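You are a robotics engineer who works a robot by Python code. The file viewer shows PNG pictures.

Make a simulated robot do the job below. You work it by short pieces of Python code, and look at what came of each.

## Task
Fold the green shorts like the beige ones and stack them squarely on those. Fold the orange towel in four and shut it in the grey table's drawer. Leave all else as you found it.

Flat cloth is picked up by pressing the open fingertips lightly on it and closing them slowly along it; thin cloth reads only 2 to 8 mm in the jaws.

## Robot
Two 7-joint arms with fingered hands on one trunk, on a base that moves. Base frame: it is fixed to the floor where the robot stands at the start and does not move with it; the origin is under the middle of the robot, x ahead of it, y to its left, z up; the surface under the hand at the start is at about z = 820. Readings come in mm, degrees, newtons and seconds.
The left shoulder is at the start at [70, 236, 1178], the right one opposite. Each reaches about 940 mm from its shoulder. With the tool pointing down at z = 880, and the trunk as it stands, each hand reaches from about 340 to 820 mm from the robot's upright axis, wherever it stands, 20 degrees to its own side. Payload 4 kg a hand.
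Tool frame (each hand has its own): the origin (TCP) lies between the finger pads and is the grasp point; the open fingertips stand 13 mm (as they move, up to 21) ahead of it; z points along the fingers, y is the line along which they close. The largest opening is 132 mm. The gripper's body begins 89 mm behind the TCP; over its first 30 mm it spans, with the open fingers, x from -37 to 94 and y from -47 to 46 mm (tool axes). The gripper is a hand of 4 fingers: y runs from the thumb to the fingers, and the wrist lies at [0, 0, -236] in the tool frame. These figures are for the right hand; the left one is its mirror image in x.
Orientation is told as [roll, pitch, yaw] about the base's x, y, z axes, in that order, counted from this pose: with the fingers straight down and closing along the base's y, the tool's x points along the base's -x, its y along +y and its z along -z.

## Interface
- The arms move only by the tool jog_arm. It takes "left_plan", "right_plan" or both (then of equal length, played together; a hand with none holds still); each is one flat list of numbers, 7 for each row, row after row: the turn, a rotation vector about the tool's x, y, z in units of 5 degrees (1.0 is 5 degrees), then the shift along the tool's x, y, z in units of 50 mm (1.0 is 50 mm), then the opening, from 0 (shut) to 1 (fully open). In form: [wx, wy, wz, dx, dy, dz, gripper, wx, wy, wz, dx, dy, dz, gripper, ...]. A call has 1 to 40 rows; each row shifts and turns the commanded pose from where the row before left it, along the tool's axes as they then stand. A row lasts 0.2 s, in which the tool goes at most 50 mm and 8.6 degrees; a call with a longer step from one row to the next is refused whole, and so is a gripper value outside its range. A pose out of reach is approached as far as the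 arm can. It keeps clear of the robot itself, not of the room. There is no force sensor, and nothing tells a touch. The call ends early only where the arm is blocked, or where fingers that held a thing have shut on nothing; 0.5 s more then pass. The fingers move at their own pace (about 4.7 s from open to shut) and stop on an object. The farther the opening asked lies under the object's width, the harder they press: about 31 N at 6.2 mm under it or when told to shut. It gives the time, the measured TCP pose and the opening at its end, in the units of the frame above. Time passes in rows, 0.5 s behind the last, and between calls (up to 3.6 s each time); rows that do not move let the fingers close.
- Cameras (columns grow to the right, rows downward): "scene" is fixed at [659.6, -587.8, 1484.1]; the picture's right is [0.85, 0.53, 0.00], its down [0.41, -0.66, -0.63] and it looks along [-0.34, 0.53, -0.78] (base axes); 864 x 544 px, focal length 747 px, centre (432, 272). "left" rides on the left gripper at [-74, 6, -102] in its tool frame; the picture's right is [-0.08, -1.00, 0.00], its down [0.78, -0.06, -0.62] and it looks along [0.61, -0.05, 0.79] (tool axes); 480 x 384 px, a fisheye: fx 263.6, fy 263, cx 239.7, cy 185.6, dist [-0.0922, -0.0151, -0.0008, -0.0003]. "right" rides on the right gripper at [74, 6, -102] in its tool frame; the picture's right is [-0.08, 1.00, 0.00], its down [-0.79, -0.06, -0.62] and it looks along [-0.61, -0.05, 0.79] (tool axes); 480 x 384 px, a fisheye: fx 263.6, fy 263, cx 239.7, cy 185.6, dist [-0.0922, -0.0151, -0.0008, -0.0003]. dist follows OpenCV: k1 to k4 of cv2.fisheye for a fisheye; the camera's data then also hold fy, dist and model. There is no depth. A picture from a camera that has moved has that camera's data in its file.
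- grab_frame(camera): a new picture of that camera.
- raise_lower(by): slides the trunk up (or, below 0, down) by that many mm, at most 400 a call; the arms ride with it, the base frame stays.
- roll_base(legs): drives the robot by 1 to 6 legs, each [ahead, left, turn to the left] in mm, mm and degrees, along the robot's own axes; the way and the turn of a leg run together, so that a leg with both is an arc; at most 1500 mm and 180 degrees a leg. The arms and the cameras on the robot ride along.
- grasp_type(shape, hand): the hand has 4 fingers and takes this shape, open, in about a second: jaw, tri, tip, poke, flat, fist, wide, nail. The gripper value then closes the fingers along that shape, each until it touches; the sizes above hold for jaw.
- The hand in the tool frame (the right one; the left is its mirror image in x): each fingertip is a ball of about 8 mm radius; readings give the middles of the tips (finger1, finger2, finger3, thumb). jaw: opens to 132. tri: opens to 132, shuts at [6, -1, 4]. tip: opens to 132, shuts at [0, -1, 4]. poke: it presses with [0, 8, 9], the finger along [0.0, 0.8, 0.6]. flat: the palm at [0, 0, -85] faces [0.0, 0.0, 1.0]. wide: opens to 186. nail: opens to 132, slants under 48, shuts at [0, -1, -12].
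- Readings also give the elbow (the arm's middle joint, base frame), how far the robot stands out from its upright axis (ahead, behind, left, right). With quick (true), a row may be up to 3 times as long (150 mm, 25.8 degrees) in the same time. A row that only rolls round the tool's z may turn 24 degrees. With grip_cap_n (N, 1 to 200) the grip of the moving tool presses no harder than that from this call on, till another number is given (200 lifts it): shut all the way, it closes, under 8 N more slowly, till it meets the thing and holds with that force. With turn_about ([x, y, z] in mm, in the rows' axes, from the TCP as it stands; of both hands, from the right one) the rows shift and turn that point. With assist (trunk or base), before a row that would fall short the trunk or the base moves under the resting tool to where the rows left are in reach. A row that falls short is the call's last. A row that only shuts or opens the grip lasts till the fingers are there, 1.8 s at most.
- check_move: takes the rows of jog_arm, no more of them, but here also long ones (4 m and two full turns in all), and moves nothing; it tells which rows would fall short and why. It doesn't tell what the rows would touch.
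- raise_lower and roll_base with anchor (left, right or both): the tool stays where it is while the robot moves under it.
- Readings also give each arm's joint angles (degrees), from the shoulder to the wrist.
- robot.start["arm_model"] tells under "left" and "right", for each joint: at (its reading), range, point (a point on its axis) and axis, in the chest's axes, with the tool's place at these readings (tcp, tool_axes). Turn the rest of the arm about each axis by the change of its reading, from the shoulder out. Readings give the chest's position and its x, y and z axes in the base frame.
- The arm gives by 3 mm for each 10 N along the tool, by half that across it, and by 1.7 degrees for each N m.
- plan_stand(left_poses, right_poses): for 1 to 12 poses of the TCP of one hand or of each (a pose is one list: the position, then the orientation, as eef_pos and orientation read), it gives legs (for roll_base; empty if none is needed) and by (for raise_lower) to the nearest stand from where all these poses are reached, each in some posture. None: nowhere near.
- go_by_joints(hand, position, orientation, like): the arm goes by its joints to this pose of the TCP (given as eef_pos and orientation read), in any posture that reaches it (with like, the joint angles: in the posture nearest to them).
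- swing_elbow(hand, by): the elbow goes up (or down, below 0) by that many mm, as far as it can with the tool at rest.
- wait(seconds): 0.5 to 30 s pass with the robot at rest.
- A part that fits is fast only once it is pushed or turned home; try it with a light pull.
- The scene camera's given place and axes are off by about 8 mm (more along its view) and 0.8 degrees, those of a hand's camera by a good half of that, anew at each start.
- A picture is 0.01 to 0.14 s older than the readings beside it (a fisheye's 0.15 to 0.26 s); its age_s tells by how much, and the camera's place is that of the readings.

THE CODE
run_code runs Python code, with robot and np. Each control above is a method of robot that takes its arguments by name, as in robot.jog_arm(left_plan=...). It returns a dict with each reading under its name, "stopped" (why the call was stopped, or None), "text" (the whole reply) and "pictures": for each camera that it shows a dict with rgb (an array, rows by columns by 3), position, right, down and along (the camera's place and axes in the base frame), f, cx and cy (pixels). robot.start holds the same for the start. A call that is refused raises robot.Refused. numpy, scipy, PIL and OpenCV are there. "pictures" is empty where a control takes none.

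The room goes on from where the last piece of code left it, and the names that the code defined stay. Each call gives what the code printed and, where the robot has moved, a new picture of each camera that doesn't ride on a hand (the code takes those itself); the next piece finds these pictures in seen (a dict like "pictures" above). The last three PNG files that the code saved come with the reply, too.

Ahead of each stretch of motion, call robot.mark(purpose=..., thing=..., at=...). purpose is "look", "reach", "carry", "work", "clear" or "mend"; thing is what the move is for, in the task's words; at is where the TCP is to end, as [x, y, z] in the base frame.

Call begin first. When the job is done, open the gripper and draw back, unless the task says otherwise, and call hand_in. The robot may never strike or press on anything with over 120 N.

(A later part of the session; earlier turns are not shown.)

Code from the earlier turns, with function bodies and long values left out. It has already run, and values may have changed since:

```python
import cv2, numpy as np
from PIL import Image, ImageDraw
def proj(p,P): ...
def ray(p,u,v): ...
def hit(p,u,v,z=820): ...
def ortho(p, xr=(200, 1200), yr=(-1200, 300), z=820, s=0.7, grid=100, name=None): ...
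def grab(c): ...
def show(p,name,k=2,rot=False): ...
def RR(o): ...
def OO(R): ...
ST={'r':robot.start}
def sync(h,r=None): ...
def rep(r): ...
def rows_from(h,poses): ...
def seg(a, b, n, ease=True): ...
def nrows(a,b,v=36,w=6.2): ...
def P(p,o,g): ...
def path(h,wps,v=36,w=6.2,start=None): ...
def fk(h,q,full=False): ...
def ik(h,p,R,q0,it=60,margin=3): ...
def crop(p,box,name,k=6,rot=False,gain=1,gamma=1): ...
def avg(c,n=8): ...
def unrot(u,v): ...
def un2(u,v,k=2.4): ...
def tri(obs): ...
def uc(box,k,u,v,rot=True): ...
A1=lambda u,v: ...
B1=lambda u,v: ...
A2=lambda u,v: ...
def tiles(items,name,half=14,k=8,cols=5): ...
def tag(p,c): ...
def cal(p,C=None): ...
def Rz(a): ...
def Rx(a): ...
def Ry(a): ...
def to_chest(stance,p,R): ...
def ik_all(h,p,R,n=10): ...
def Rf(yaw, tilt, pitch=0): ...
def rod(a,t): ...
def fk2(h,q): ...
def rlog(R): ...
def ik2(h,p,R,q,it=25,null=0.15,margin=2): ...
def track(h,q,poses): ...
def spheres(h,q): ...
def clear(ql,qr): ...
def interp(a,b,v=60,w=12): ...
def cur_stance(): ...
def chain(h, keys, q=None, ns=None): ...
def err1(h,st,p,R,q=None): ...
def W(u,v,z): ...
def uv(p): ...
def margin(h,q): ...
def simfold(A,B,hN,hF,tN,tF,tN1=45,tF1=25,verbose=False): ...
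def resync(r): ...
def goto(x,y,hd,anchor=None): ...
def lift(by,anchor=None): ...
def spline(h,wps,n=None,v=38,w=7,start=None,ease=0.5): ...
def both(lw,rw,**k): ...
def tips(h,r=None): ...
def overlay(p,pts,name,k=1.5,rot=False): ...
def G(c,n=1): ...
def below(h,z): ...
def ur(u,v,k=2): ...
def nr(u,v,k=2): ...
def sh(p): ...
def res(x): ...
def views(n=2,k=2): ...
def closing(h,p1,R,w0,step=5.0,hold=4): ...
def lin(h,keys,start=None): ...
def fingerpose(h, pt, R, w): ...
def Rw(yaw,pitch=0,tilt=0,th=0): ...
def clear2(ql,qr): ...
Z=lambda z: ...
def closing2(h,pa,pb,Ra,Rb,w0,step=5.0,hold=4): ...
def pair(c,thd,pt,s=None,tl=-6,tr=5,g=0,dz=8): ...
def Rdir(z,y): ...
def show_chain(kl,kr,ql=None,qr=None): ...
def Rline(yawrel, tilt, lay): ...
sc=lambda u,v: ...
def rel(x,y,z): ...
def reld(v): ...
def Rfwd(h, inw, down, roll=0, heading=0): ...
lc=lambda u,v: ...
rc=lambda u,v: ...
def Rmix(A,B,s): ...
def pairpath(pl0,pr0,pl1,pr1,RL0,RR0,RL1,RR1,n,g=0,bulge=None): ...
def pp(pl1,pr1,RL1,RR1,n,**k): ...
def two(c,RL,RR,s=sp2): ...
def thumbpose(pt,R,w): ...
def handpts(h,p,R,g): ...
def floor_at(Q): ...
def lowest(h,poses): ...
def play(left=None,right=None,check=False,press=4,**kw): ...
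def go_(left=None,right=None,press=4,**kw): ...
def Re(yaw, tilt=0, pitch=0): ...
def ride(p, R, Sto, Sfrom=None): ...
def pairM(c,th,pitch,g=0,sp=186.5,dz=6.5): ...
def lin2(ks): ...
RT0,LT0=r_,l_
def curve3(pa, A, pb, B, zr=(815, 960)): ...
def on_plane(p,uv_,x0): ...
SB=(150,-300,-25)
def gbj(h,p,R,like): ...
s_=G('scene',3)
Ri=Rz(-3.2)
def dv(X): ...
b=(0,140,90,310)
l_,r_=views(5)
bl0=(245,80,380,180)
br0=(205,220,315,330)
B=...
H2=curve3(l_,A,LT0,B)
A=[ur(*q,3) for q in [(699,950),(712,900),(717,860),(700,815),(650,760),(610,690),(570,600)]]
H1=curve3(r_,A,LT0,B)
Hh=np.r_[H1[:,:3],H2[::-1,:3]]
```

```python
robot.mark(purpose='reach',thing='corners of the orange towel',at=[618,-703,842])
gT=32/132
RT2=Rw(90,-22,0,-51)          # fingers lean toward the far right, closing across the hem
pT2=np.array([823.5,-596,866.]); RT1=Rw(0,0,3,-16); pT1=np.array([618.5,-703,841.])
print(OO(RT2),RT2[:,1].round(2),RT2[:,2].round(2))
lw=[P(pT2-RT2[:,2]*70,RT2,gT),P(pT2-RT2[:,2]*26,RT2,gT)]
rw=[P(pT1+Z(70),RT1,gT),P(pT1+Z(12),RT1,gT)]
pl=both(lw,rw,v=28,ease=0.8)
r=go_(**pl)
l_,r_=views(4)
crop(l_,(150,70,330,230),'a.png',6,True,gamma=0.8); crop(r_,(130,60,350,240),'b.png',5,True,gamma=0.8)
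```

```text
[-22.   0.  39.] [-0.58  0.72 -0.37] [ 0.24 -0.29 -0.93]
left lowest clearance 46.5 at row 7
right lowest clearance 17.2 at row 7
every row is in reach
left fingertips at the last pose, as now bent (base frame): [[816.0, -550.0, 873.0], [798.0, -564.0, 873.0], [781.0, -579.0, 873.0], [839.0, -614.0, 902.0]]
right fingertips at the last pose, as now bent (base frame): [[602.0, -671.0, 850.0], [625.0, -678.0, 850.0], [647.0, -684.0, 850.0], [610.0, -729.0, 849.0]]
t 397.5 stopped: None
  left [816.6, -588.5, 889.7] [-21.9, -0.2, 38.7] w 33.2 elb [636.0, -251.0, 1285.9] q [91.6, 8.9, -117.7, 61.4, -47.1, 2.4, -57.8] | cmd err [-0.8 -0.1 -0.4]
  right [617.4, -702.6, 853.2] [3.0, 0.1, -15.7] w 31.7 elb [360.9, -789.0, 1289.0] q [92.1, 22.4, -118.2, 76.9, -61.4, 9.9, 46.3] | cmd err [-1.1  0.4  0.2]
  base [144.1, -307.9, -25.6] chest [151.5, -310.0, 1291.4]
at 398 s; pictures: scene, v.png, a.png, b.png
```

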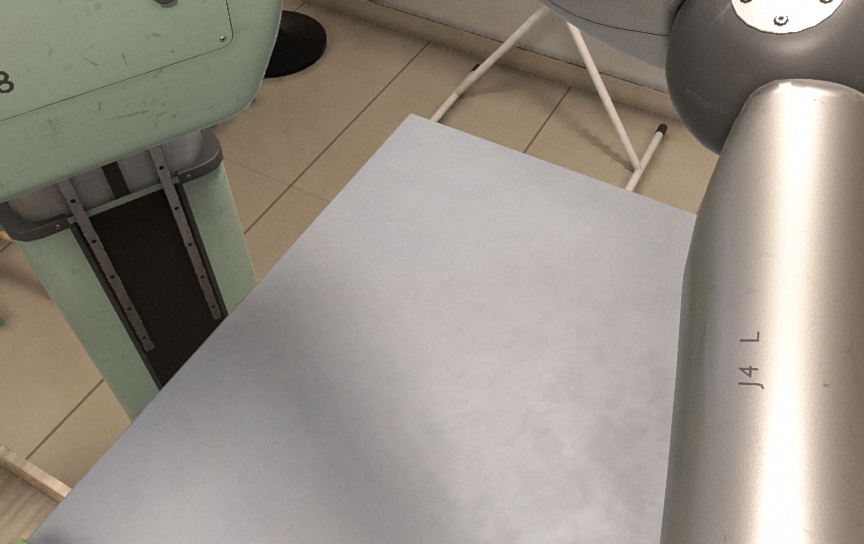

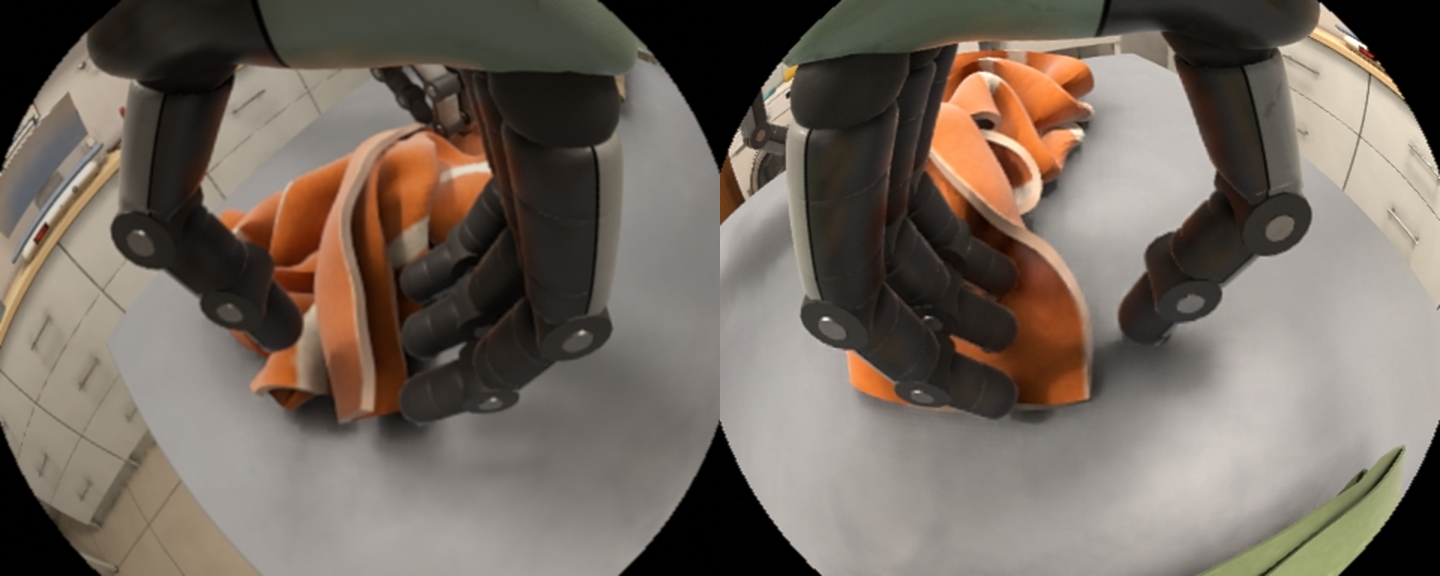

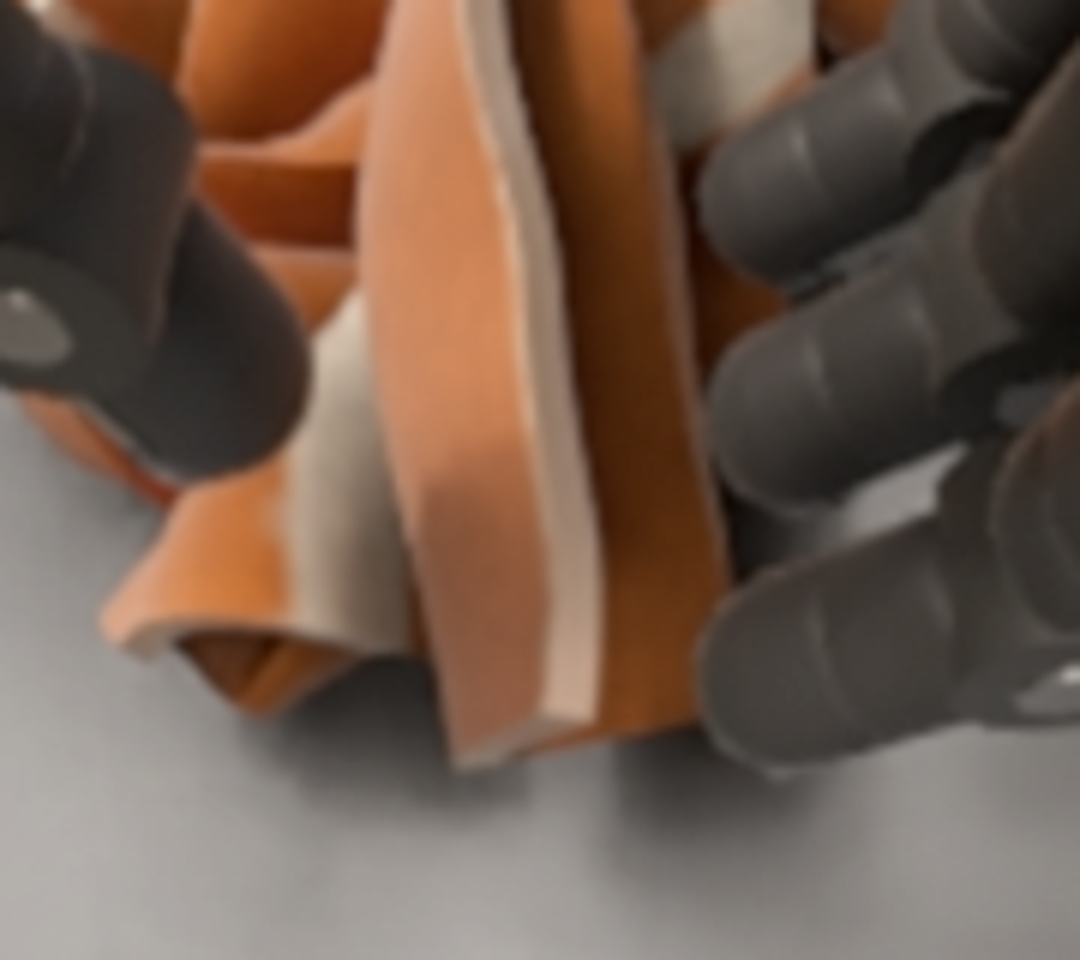

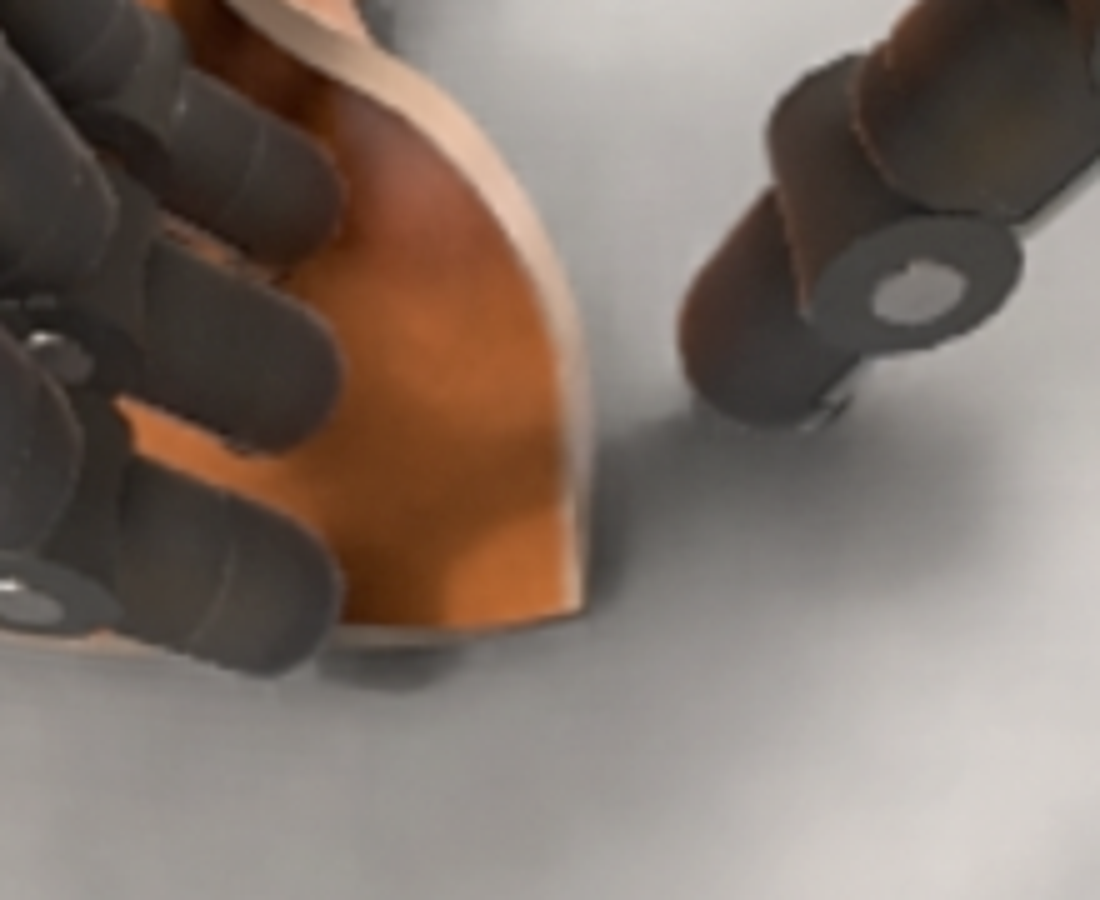

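```python
pT1=np.array([624,-703.5,841.]); pT2=np.array([823.5,-596,866.])-RT2[:,2]*1
pl=both([P(pT2,RT2,gT)],[P(pT1+Z(4),RT1,gT),P(pT1,RT1,gT)],v=9,ease=0.7)
r=go_(**pl); er=r['right_eef_pos'][2]-841
zr=841-max(0,2.5-er); print(er,zr)
l1=G('left',2); crop(l1,(150,70,330,230),'c.png',5,True,gamma=0.8)
yv=RT1[:,1].copy(); yv[2]=0
r=play(left=closing('left',pT2,RT2,32,hold=4),right=closing('right',np.r_[(pT1+yv*7)[:2],zr],RT1,32,hold=4),grip_cap_n=14)
print(r['left_fingertips'],r['right_fingertips'])
l_,r_=views(3)
crop(l_,(150,70,330,230),'a.png',5,True,gamma=0.8); crop(r_,(130,60,350,240),'b.png',4.5,True,gamma=0.8)
```

```text
left lowest clearance 23.3 at row 3
right lowest clearance 5.2 at row 3
every row is in reach
left fingertips at the last pose, as now bent (base frame): [[828.0, -564.0, 854.0], [810.0, -579.0, 854.0], [792.0, -593.0, 854.0], [839.0, -614.0, 875.0]]
right fingertips at the last pose, as now bent (base frame): [[608.0, -674.0, 838.0], [630.0, -680.0, 838.0], [652.0, -686.0, 838.0], [616.0, -727.0, 836.0]]
t 400.3 stopped: None
  left [823.1, -594.5, 867.8] [-22.1, -0.2, 38.8] w 33.4 elb [629.0, -265.2, 1267.9] q [88.6, 6.2, -118.7, 55.4, -45.3, 3.7, -59.7] | cmd err [-0.2  1.2  0.9]
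  right [624.1, -703.4, 845.2] [2.9, -0.3, -16.1] w 31.9 elb [365.9, -784.0, 1282.0] q [91.0, 21.2, -118.4, 74.3, -60.7, 9.8, 45.7] | cmd err [0.1 0.1 4.2]
  base [144.1, -307.9, -25.6] chest [150.4, -309.1, 1291.3]
4.2000000000000455 841
t 402.8 stopped: None
  left [822.8, -594.9, 867.7] [-22.0, -0.2, 38.8] w 0.0 elb [629.0, -265.2, 1267.9] q [88.7, 6.2, -118.7, 55.5, -45.3, 3.7, -59.6] | cmd err [-0.5  0.8  0.8]
  right [626.2, -696.9, 844.1] [3.1, -0.3, -16.0] w 8.1 elb [368.1, -781.0, 1280.9] q [90.7, 20.6, -118.0, 74.3, -60.7, 9.7, 46.2] | cmd err [ 0.3 -0.1  3.1]
  base [144.0, -307.9, -25.6] chest [150.6, -309.4, 1291.3]
[[-23.1, 2.1, 5.2], [0.1, 9.8, 7.2], [23.0, 1.6, 5.1], [-0.6, -11.8, 4.4]] [[23.5, 6.7, 3.0], [-0.4, 12.3, 4.3], [-23.4, 6.4, 2.6], [0.6, -8.3, 0.9]]
at 403 s; pictures: scene, v.png, a.png, b.png
```

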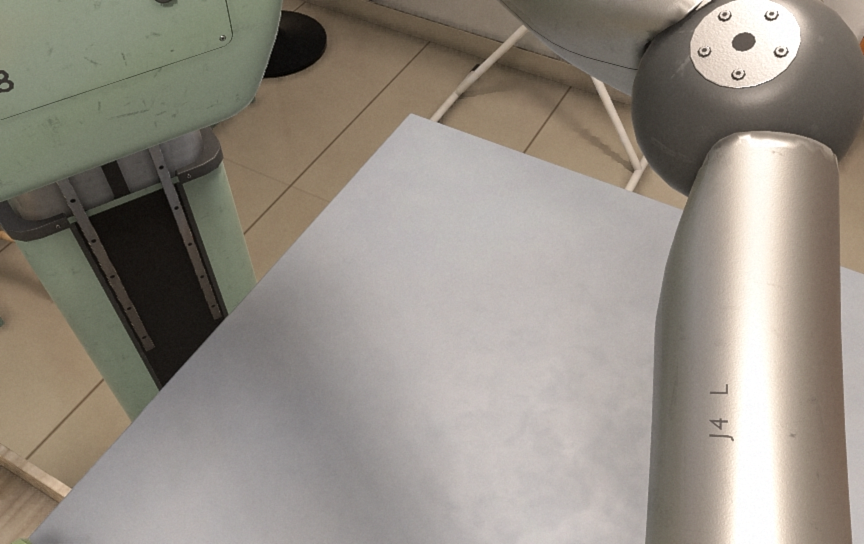

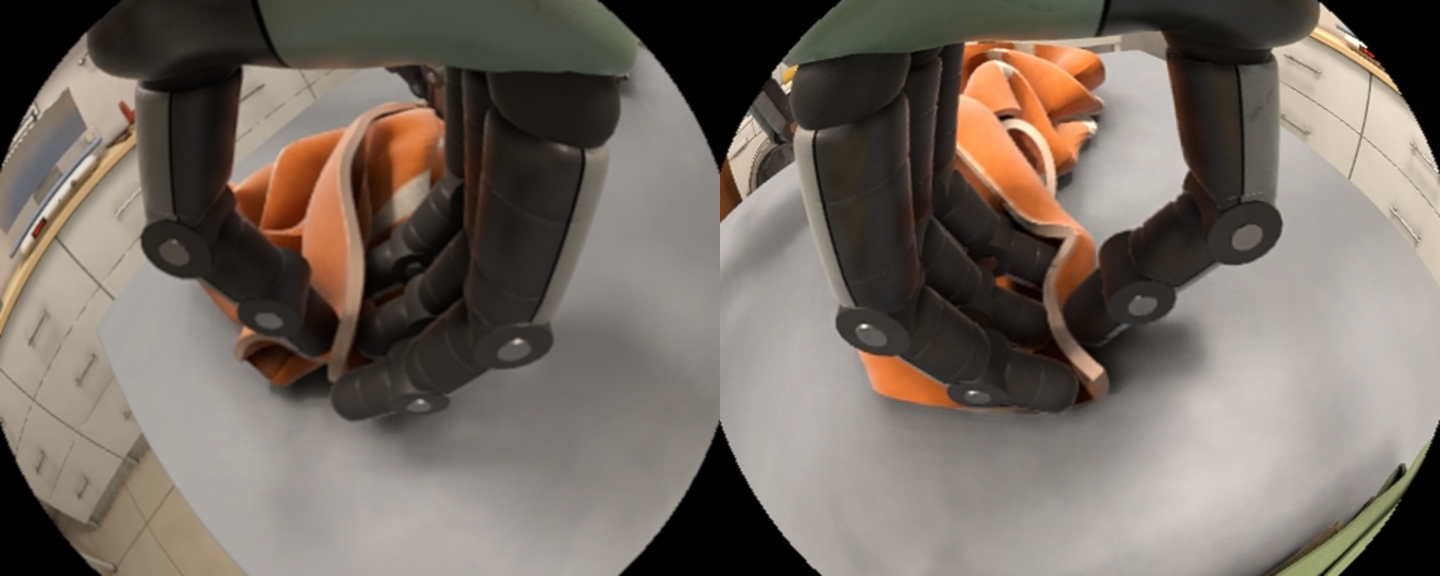

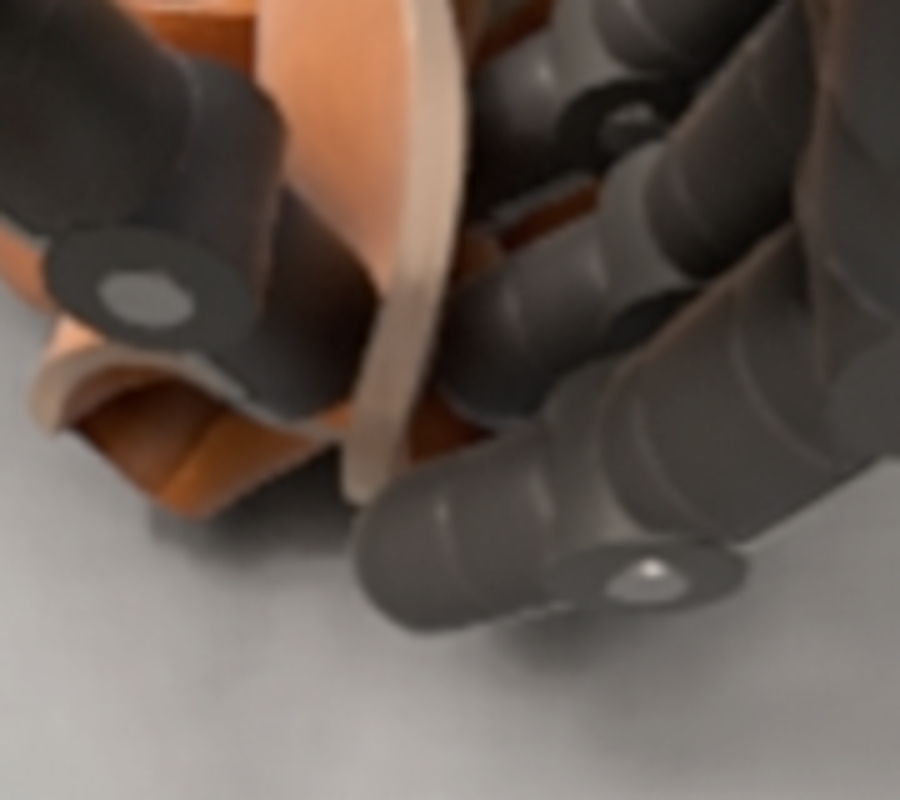

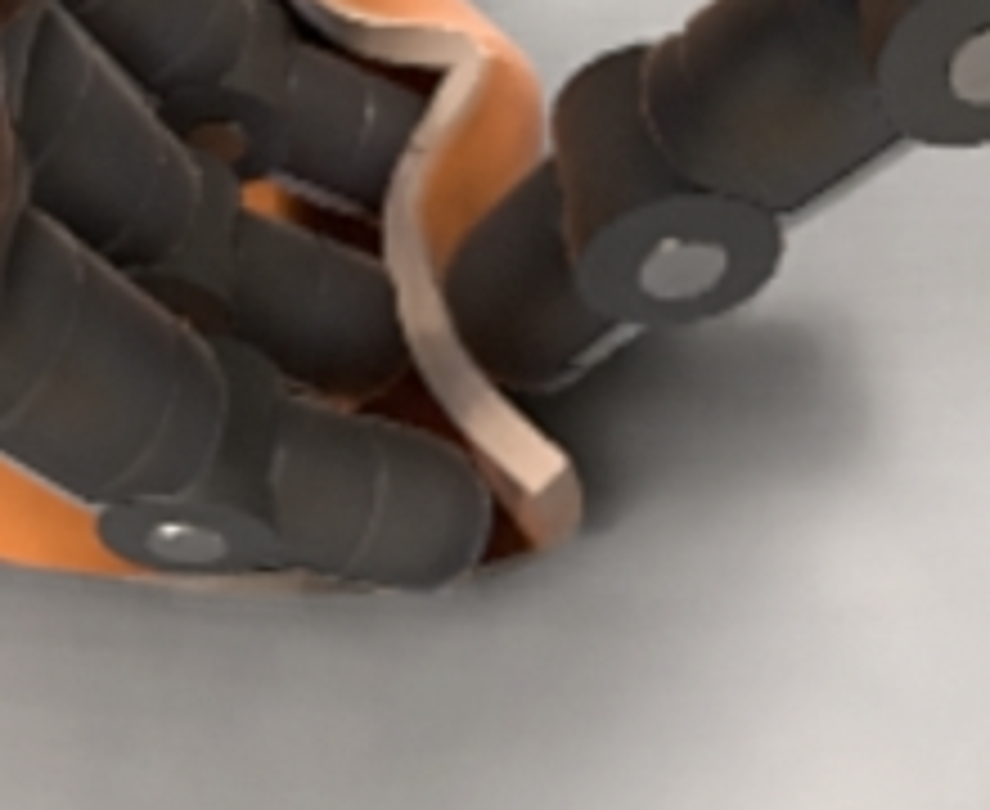

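```python
robot.mark(purpose='carry',thing='orange towel',at=[757,-463,1400])
def pairT(c,th,pitch,sp=250,dz=6.0,g=0,tl=0,tr=0):
    v=Rz(th)@[0,1,0]; c=np.asarray(c,float)
    return P(c+v*sp/2,Rw(90,pitch,tl,th),g),P(c-v*sp/2+Z(dz),Rw(90,pitch,tr,th),g)
k1=pairT([718,-615,1010],-42,-22,238); k2=pairT([705,-580,1230],-26,-52,246); k3=pairT([703,-576,1400],-25.6,-72,250)
lw=[P([820,-585,915],RT2,0),k1[0],k2[0],k3[0]]; rw=[P([628,-697,910],Rw(10,0,0,-16),0),k1[1],k2[1],k3[1]]
pl=both(lw,rw,v=34); print(len(pl['left']),[round(np.linalg.norm(a[0]-b[0])) for a,b in zip(pl['left'],pl['right'])])
r=go_(**pl)
if r is not None:
    print(r['left_fingertips'],r['right_fingertips']); l_,r_=views(3)
```

```text
24 [223, 222, 222, 224, 226, 231, 237, 244, 251, 258, 264, 269, 268, 264, 258, 253, 250, 250, 249, 249, 249, 249, 250, 250]
left lowest clearance 42.4 at row 1
right lowest clearance 25.6 at row 1
every row is in reach
left fingertips at the last pose, as now bent (base frame): [[769.0, -442.0, 1398.0], [759.0, -463.0, 1390.0], [750.0, -484.0, 1398.0], [763.0, -465.0, 1411.0]]
right fingertips at the last pose, as now bent (base frame): [[638.0, -709.0, 1400.0], [648.0, -689.0, 1393.0], [658.0, -668.0, 1400.0], [650.0, -690.0, 1414.0]]
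t 408.8 stopped: None
  left [755.7, -461.4, 1400.7] [-72.2, 0.1, 64.4] w 0.0 elb [534.0, -58.0, 1550.0] q [148.3, 31.6, -109.6, 121.3, -72.6, -24.2, -1.8] | cmd err [-1.3  1.9  0.7]
  right [648.2, -688.0, 1406.7] [-72.0, 0.0, 64.3] w 0.0 elb [182.9, -756.0, 1562.0] q [152.2, 30.8, -113.8, 120.9, -69.1, -22.0, -2.2] | cmd err [-0.8  0.7  0.7]
  base [144.1, -307.9, -25.6] chest [149.4, -308.3, 1290.8]
[[-22.7, -2.8, 2.6], [0.0, 11.5, 6.7], [23.6, -1.0, 2.9], [0.1, -8.1, 2.9]] [[23.2, -0.3, 1.8], [0.1, 12.7, 7.0], [-23.5, 1.8, 2.9], [0.6, -4.5, 1.0]]
at 409 s; pictures: scene, v.png
```

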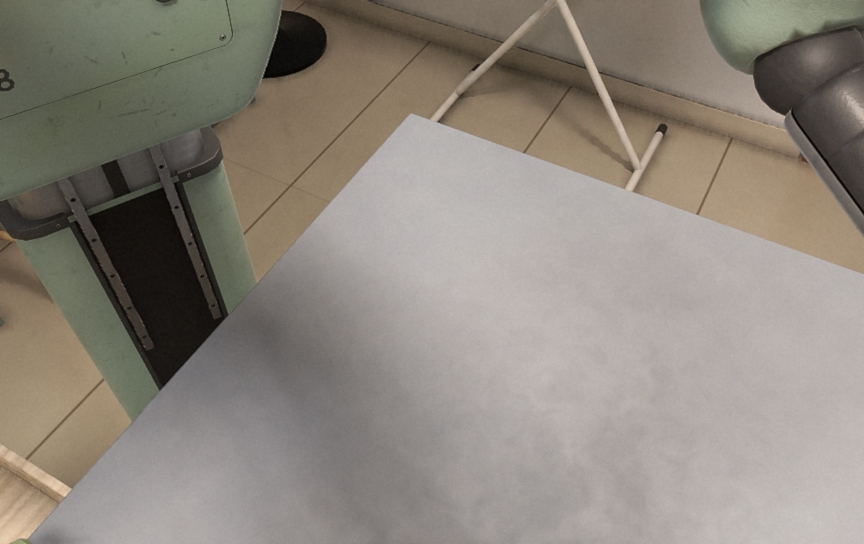

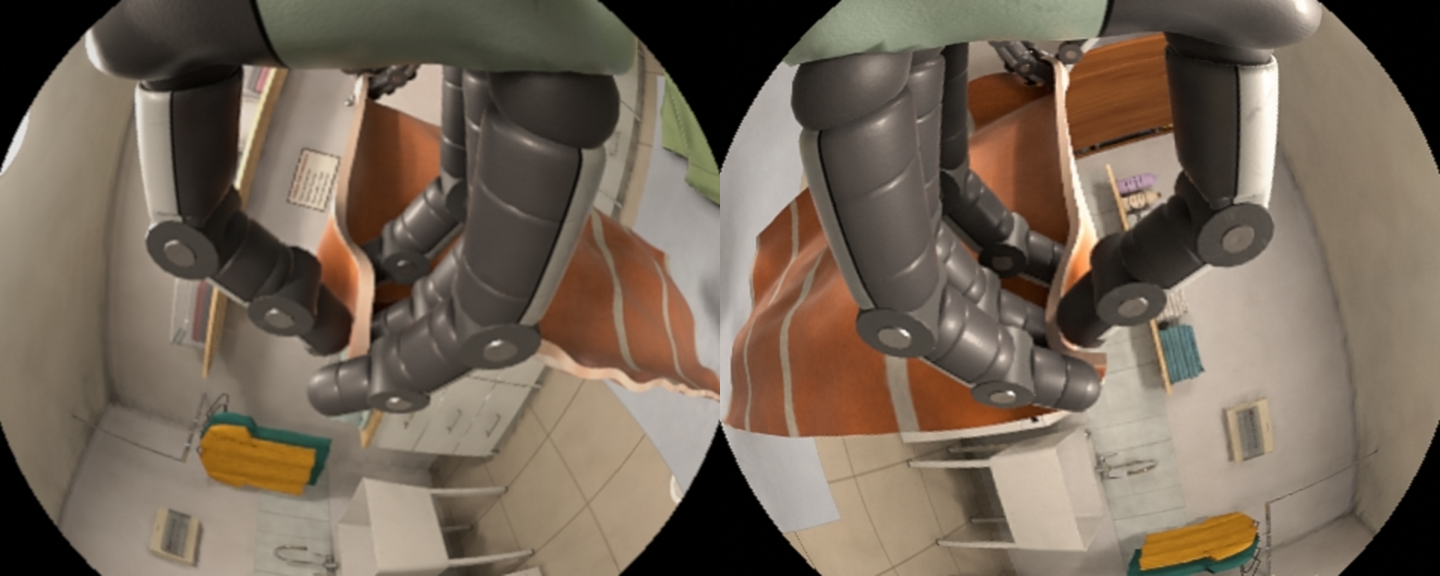

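```python
def vortho(p,c,th,name,vr=(260,-260),zr=(1450,780),s=1.1,off=0):
    n=Rz(th)@[1,0,0]; v=Rz(th)@[0,1,0]; H=int((zr[0]-zr[1])*s); W=int((vr[0]-vr[1])*s)
    Zs=zr[0]-(np.arange(H)+.5)/s; Vs=vr[0]-(np.arange(W)+.5)/s; ZZ,VV=np.meshgrid(Zs,Vs,indexing='ij')
    X=np.r_[c[:2],0]+n*off+VV[...,None]*v+ZZ[...,None]*np.array([0,0,1.]); u,w,ok=proj(p,X)
    im=cv2.remap(p['rgb'],u.astype('f4'),w.astype('f4'),cv2.INTER_CUBIC); im[~ok]=0; I=Image.fromarray(im); D=ImageDraw.Draw(I,'RGBA')
    for z in range(800,int(zr[0]),50): r=(zr[0]-z)*s; D.line([(0,r),(W,r)],fill=(0,0,255,70)); D.text((2,r-11),str(z),fill=(255,0,0,255))
    for y in range(-250,251,50): cc=(vr[0]-y)*s; D.line([(cc,0),(cc,H)],fill=(0,0,255,70)); D.text((cc+2,2),str(y),fill=(255,0,0,255))
    if name: I.save(name)
    return I
c=np.array([702,-575.]); a=vortho(l_,c,-25.6,None,off=15); b=vortho(r_,c,-25.6,None,off=15)
I=Image.new('RGB',(a.width*2,a.height)); I.paste(a,(0,0)); I.paste(b,(a.width,0)); I.save('a.png')
```

```text
at 409 s; pictures: a.png
```

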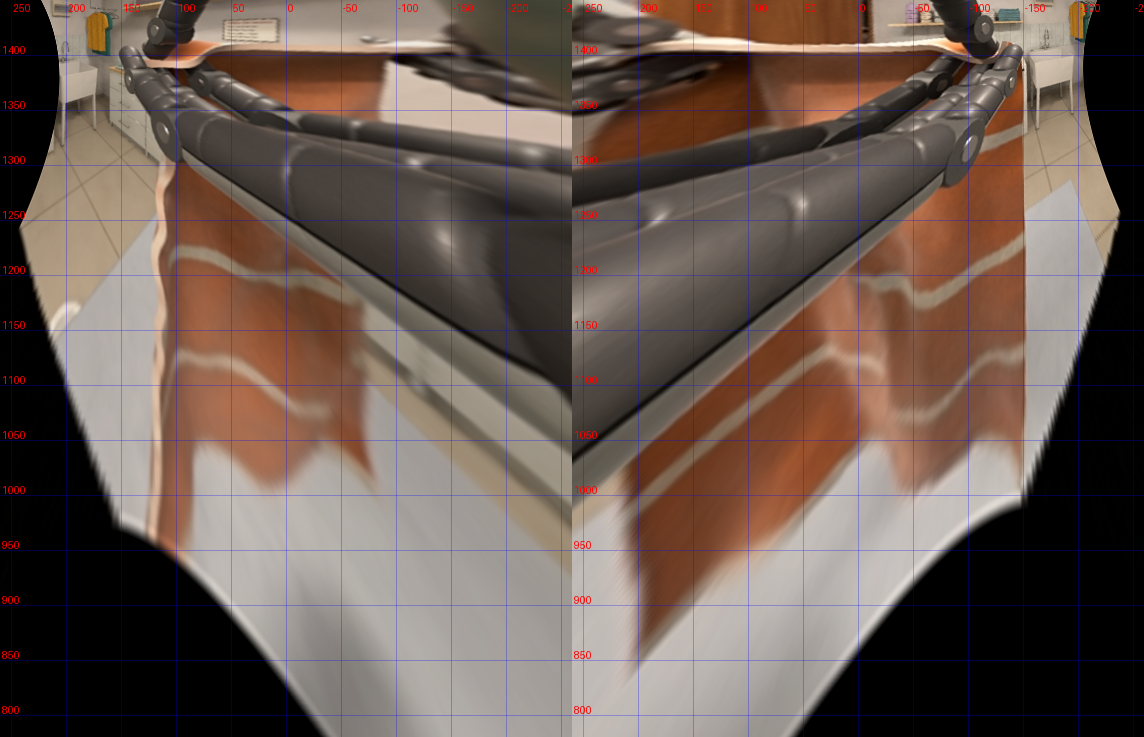

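```python
robot.mark(purpose='carry',thing='orange towel',at=[440,-90,1400])
goto(-180,-250,3.2)
l_,r_=views(2); s_=G('scene',3)
```

```text
t 411.5 stopped: None
  left [429.6, -94.9, 1401.3] [-72.3, 0.0, 92.6] w 0.0 elb [45.9, 156.1, 1550.1] q [148.3, 31.6, -109.6, 121.4, -72.6, -24.2, -1.8] | cmd err [0. 0. 0.]
  right [441.8, -345.7, 1407.8] [-72.2, 0.0, 92.5] w 0.0 elb [66.0, -624.9, 1562.1] q [152.2, 30.9, -113.8, 121.0, -69.1, -22.0, -2.1] | cmd err [0. 0. 0.]
  base [-180.0, -246.8, 2.9] chest [-176.4, -246.5, 1290.8]
at 412 s; pictures: scene, v.png
```

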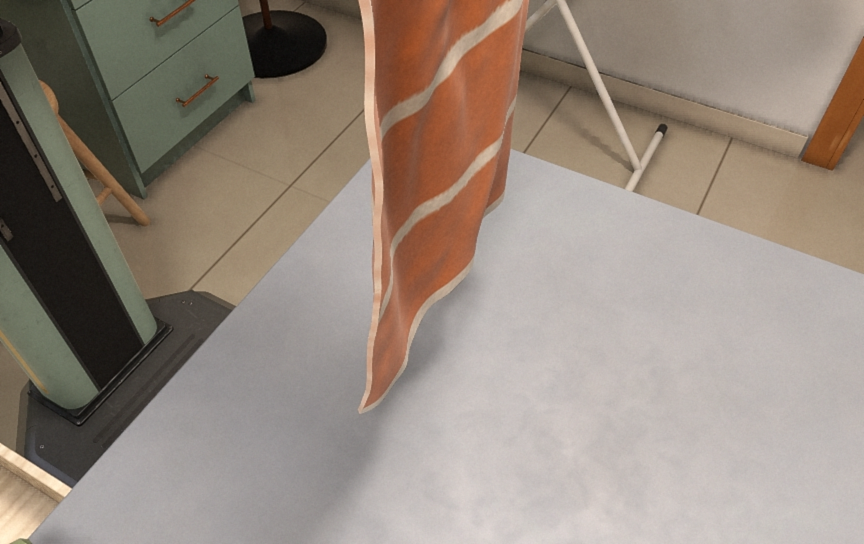

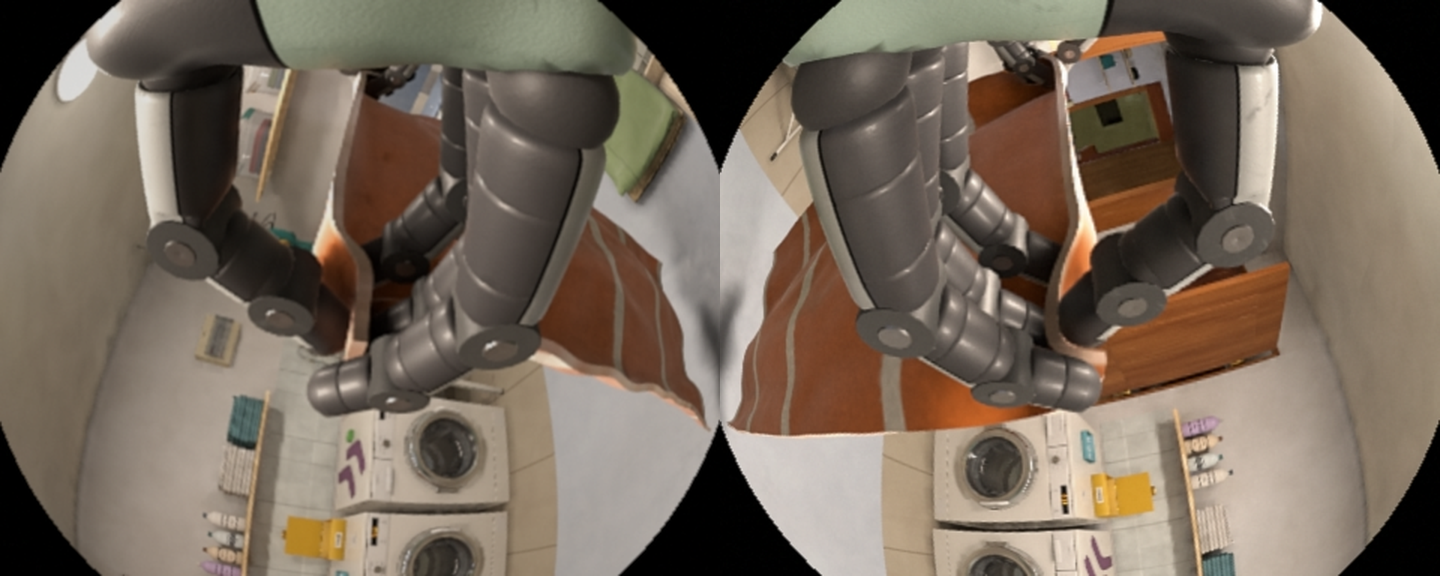

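```python
print(tri([(s_,(361,411)),(r_,ur(730-720,428,1.5))]))
c=(np.array(ST['r']['left_eef_pos'])+ST['r']['right_eef_pos'])/2
a=vortho(s_,c,2.9,None,off=18,zr=(1400,850),s=1.4); a.save('a.png')
crop(r_,(400,60,480,260),'b.png',5,True); crop(l_,(0,60,90,260),'c.png',5,True)
```

```text
(array([ 475.6, -371.6,  987.9]), [8.2, 8.2])
at 412 s; pictures: a.png, b.png, c.png
```

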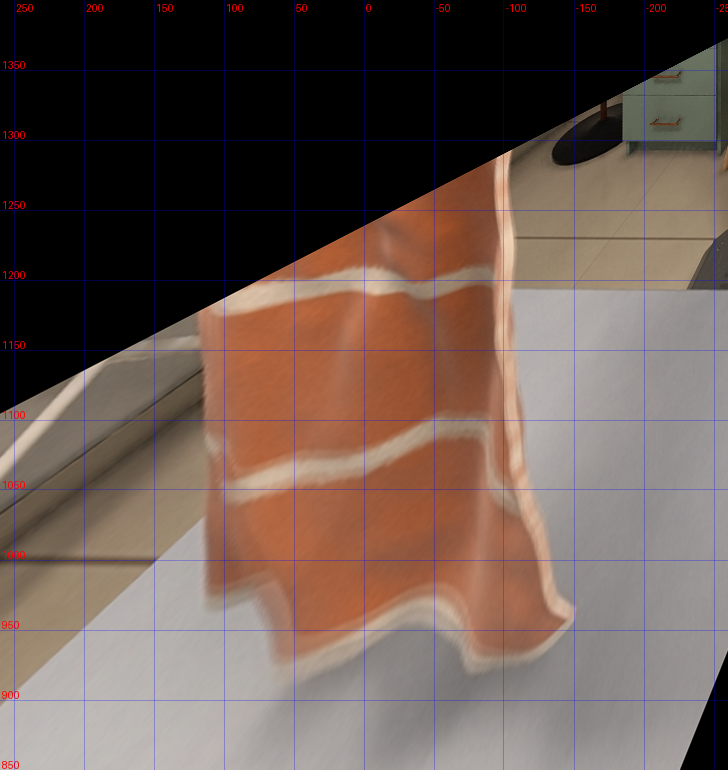

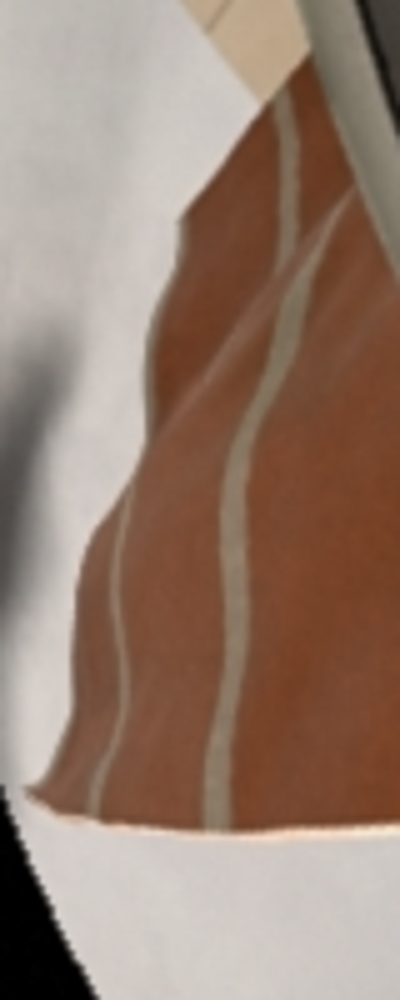

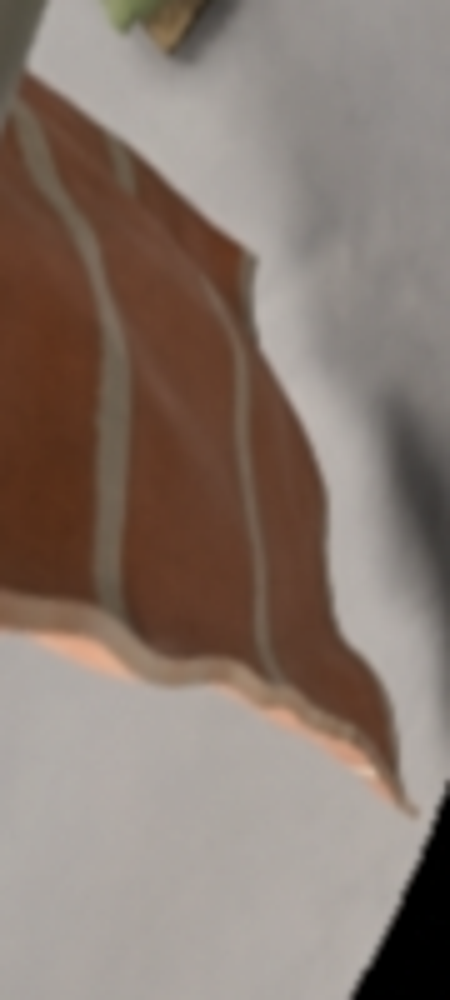

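```python
robot.mark(purpose='work',thing='spread the orange towel on the table',at=[668,-85,945])
th=3.0
def yT(x): return -222+(x-436)*np.tan(np.radians(th))
def kT(x,z,pt,**k): return pairT([x,yT(x),z],th,pt,**k)
ks=[kT(335,1320,-45),kT(288,1243,-30),kT(450,1172,-35),kT(600,1058,-45),kT(672,945,-50)]
pl=both([k[0] for k in ks],[k[1] for k in ks],v=26); print(len(pl['left']))
r=go_(**pl)
if r is not None:
    l_,r_=views(2); s_=G('scene',3); ortho(s_,(200,800),(-500,50),z=826,s=1.5,grid=50,name='o.png')
```

```text
28
left lowest clearance 98.7 at row 28
right lowest clearance 104.7 at row 28
every row is in reach
left fingertips at the last pose, as now bent (base frame): [[669.0, -62.0, 946.0], [665.0, -85.0, 932.0], [671.0, -108.0, 943.0], [675.0, -85.0, 949.0]]
right fingertips at the last pose, as now bent (base frame): [[682.0, -358.0, 949.0], [676.0, -336.0, 935.0], [679.0, -312.0, 946.0], [683.0, -335.0, 953.0]]
t 418.7 stopped: None
  left [667.1, -86.0, 944.2] [-50.0, -0.1, 92.8] w 0.0 elb [222.9, 58.8, 1283.0] q [91.6, 12.8, -123.5, 59.8, -29.9, -22.4, -40.4] | cmd err [ 1.6 -1.2 -0.8]
  right [679.1, -335.1, 949.8] [-49.8, 0.0, 92.7] w 0.0 elb [248.0, -520.1, 1287.2] q [92.3, 13.7, -123.4, 60.4, -29.9, -21.7, -40.9] | cmd err [ 0.6 -0.6 -1.2]
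  base [-180.0, -246.8, 2.9] chest [-172.4, -246.6, 1289.8]
at 419 s; pictures: scene, v.png, o.png
```

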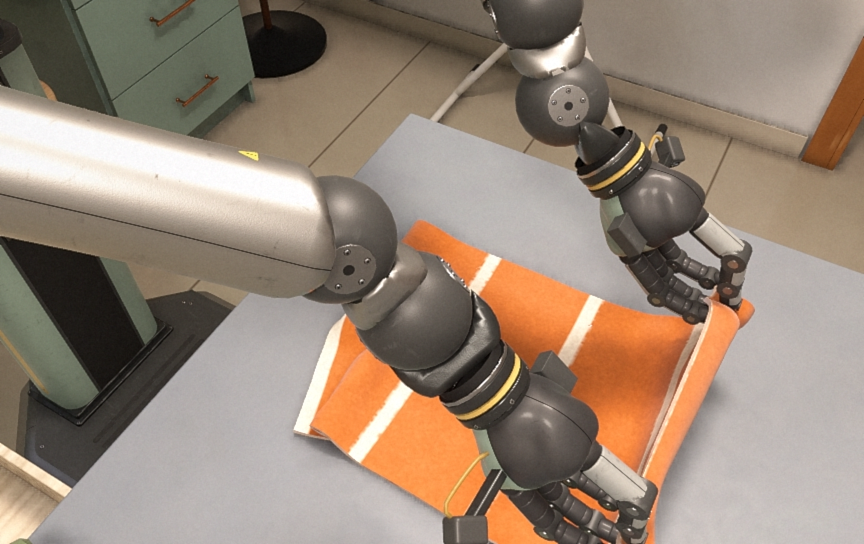

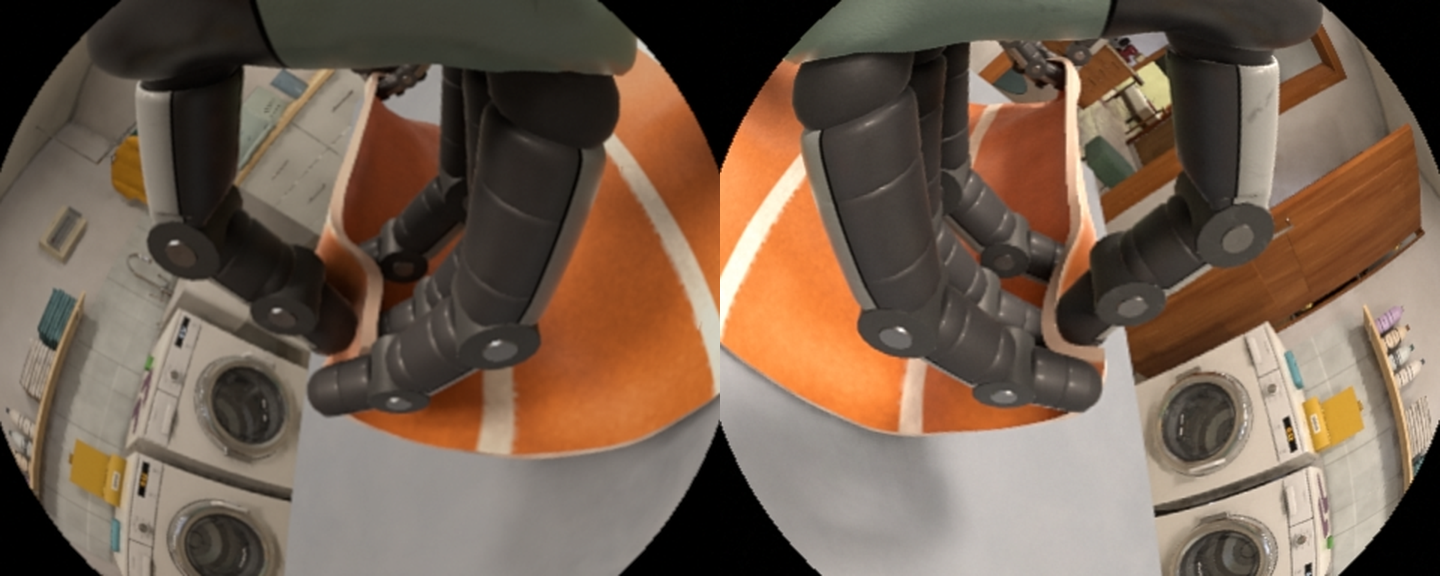

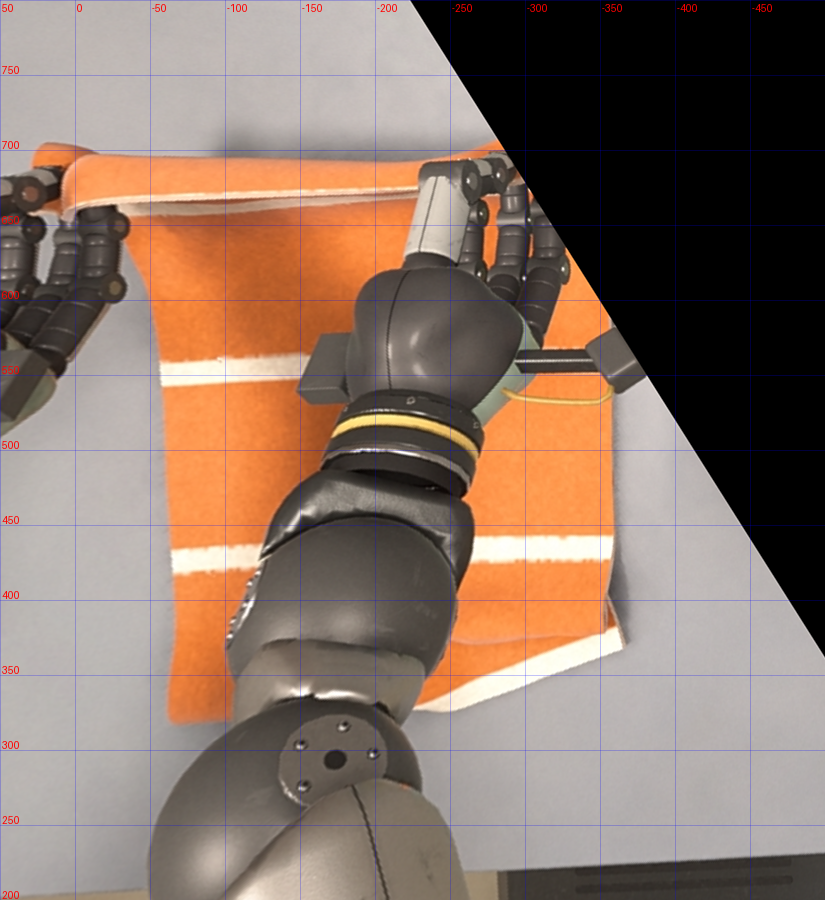

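```python
robot.mark(purpose='mend',thing='pleated end of the orange towel',at=[165,-110,1245])
ks=[kT(590,1090,-48),kT(450,1235,-48),kT(350,1335,-48)]
pl=both([k[0] for k in ks],[k[1] for k in ks],v=40); print(len(pl['left']))
r=go_(**pl,quiet=True)
if r is not None and not r['stopped']:
    goto(-272,-252,3.0)
    ks=[kT(175,1325,-36),kT(160,1240,-30)]
    pl=both([k[0] for k in ks],[k[1] for k in ks],v=26)
    r=go_(**pl)
    l_,r_=views(2); s_=G('scene',3)
```

```text
14
left lowest clearance 118.8 at row 1
right lowest clearance 124.8 at row 1
every row is in reach
left fingertips at the last pose, as now bent (base frame): [[347.0, -79.0, 1335.0], [343.0, -102.0, 1320.0], [350.0, -125.0, 1334.0], [352.0, -102.0, 1338.0]]
right fingertips at the last pose, as now bent (base frame): [[360.0, -375.0, 1339.0], [354.0, -352.0, 1326.0], [357.0, -329.0, 1337.0], [361.0, -352.0, 1343.0]]
t 424.4 stopped: None
  left [248.7, -106.6, 1336.3] [-48.0, 0.0, 93.0] w 0.0 elb [-80.9, 146.9, 1571.0] q [155.5, 31.1, -109.6, 125.1, -73.2, 6.3, 2.5] | cmd err [0. 0. 0.]
  right [261.5, -356.2, 1341.8] [-48.0, 0.0, 93.3] w 0.0 elb [-38.1, -645.1, 1559.9] q [153.5, 33.7, -106.8, 124.8, -75.7, 6.0, -0.4] | cmd err [0. 0. 0.]
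  base [-271.8, -251.8, 2.7] chest [-270.9, -252.2, 1290.5]
left lowest clearance 496.5 at row 1
right lowest clearance 502.1 at row 1
every row is in reach
left fingertips at the last pose, as now bent (base frame): [[159.0, -88.0, 1238.0], [150.0, -112.0, 1226.0], [161.0, -134.0, 1237.0], [164.0, -111.0, 1239.0]]
right fingertips at the last pose, as now bent (base frame): [[172.0, -384.0, 1243.0], [162.0, -361.0, 1232.0], [168.0, -338.0, 1241.0], [173.0, -361.0, 1245.0]]
t 426.3 stopped: None
  left [155.7, -112.0, 1238.7] [-30.1, -0.1, 92.8] w 0.0 elb [-69.8, 156.0, 1561.1] q [152.6, 32.7, -105.6, 137.2, -71.8, 20.1, 14.0] | cmd err [ 2.2 -0.4 -1.3]
  right [168.6, -360.9, 1245.1] [-30.1, 0.1, 93.0] w 0.0 elb [-40.0, -650.9, 1558.0] q [153.7, 34.8, -106.4, 137.2, -72.0, 20.8, 11.5] | cmd err [ 2.1  0.4 -0.9]
  base [-271.3, -251.8, 2.7] chest [-267.3, -251.8, 1290.5]
at 427 s; pictures: scene, v.png
```

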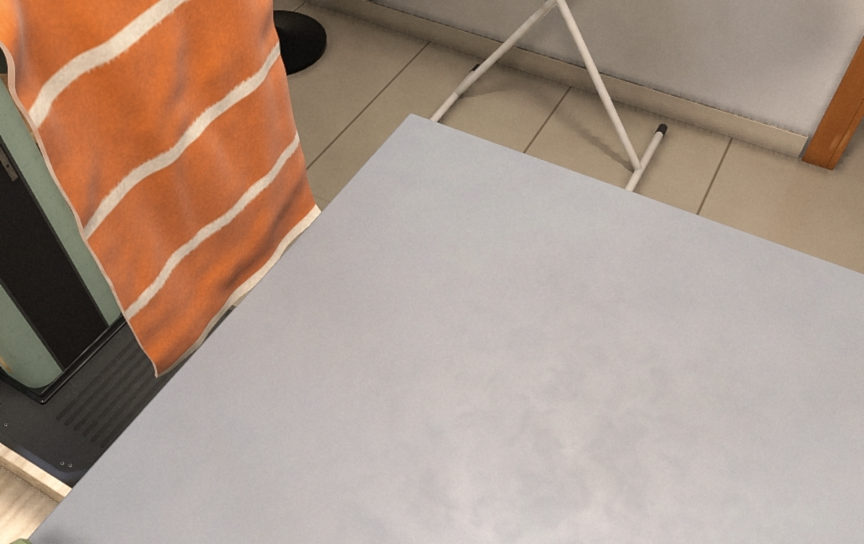

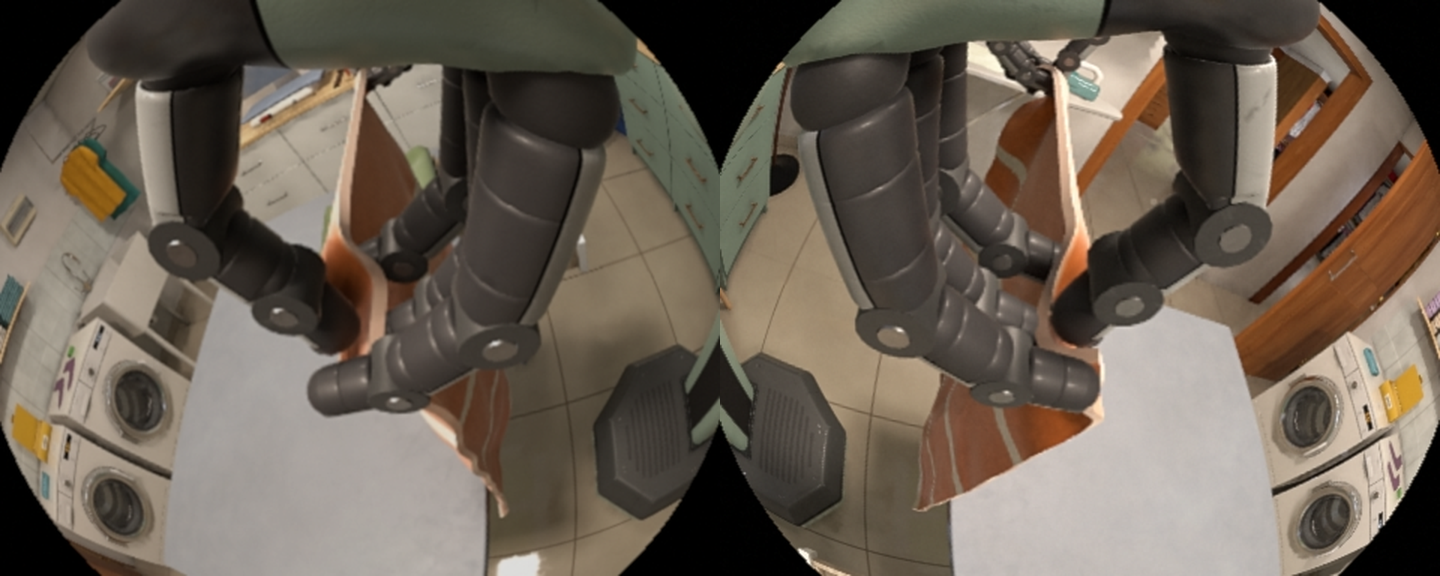

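```python
robot.mark(purpose='work',thing='spread the orange towel on the table',at=[590,-89,1020])
ks=[kT(300,1236,-36),kT(450,1168,-45),kT(565,1068,-53),kT(596,1020,-56)]
pl=both([k[0] for k in ks],[k[1] for k in ks],v=26); print(len(pl['left']))
r=go_(**pl)
if r is not None:
    l_,r_=views(2); s_=G('scene',3); ortho(s_,(180,700),(-480,20),z=826,s=1.7,grid=50,name='o.png')
```

```text
20
left lowest clearance 170.8 at row 20
right lowest clearance 176.8 at row 20
every row is in reach
left fingertips at the last pose, as now bent (base frame): [[595.0, -66.0, 1020.0], [592.0, -89.0, 1004.0], [597.0, -112.0, 1018.0], [597.0, -88.0, 1022.0]]
right fingertips at the last pose, as now bent (base frame): [[608.0, -361.0, 1023.0], [604.0, -338.0, 1009.0], [605.0, -315.0, 1021.0], [608.0, -338.0, 1027.0]]
t 431.8 stopped: None
  left [593.2, -88.8, 1017.7] [-55.8, 0.0, 92.9] w 0.0 elb [127.2, 63.1, 1320.0] q [97.7, 14.2, -123.8, 63.7, -29.8, -24.9, -39.2] | cmd err [ 3.7 -0.  -2.3]
  right [604.6, -338.5, 1024.3] [-55.7, -0.1, 92.9] w 0.0 elb [153.1, -534.8, 1324.0] q [98.6, 15.4, -123.7, 64.8, -29.8, -24.3, -39.9] | cmd err [ 2.1 -0.1 -1.7]
  base [-271.3, -251.8, 2.7] chest [-264.2, -251.6, 1290.2]
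at 432 s; pictures: scene, v.png, o.png
```

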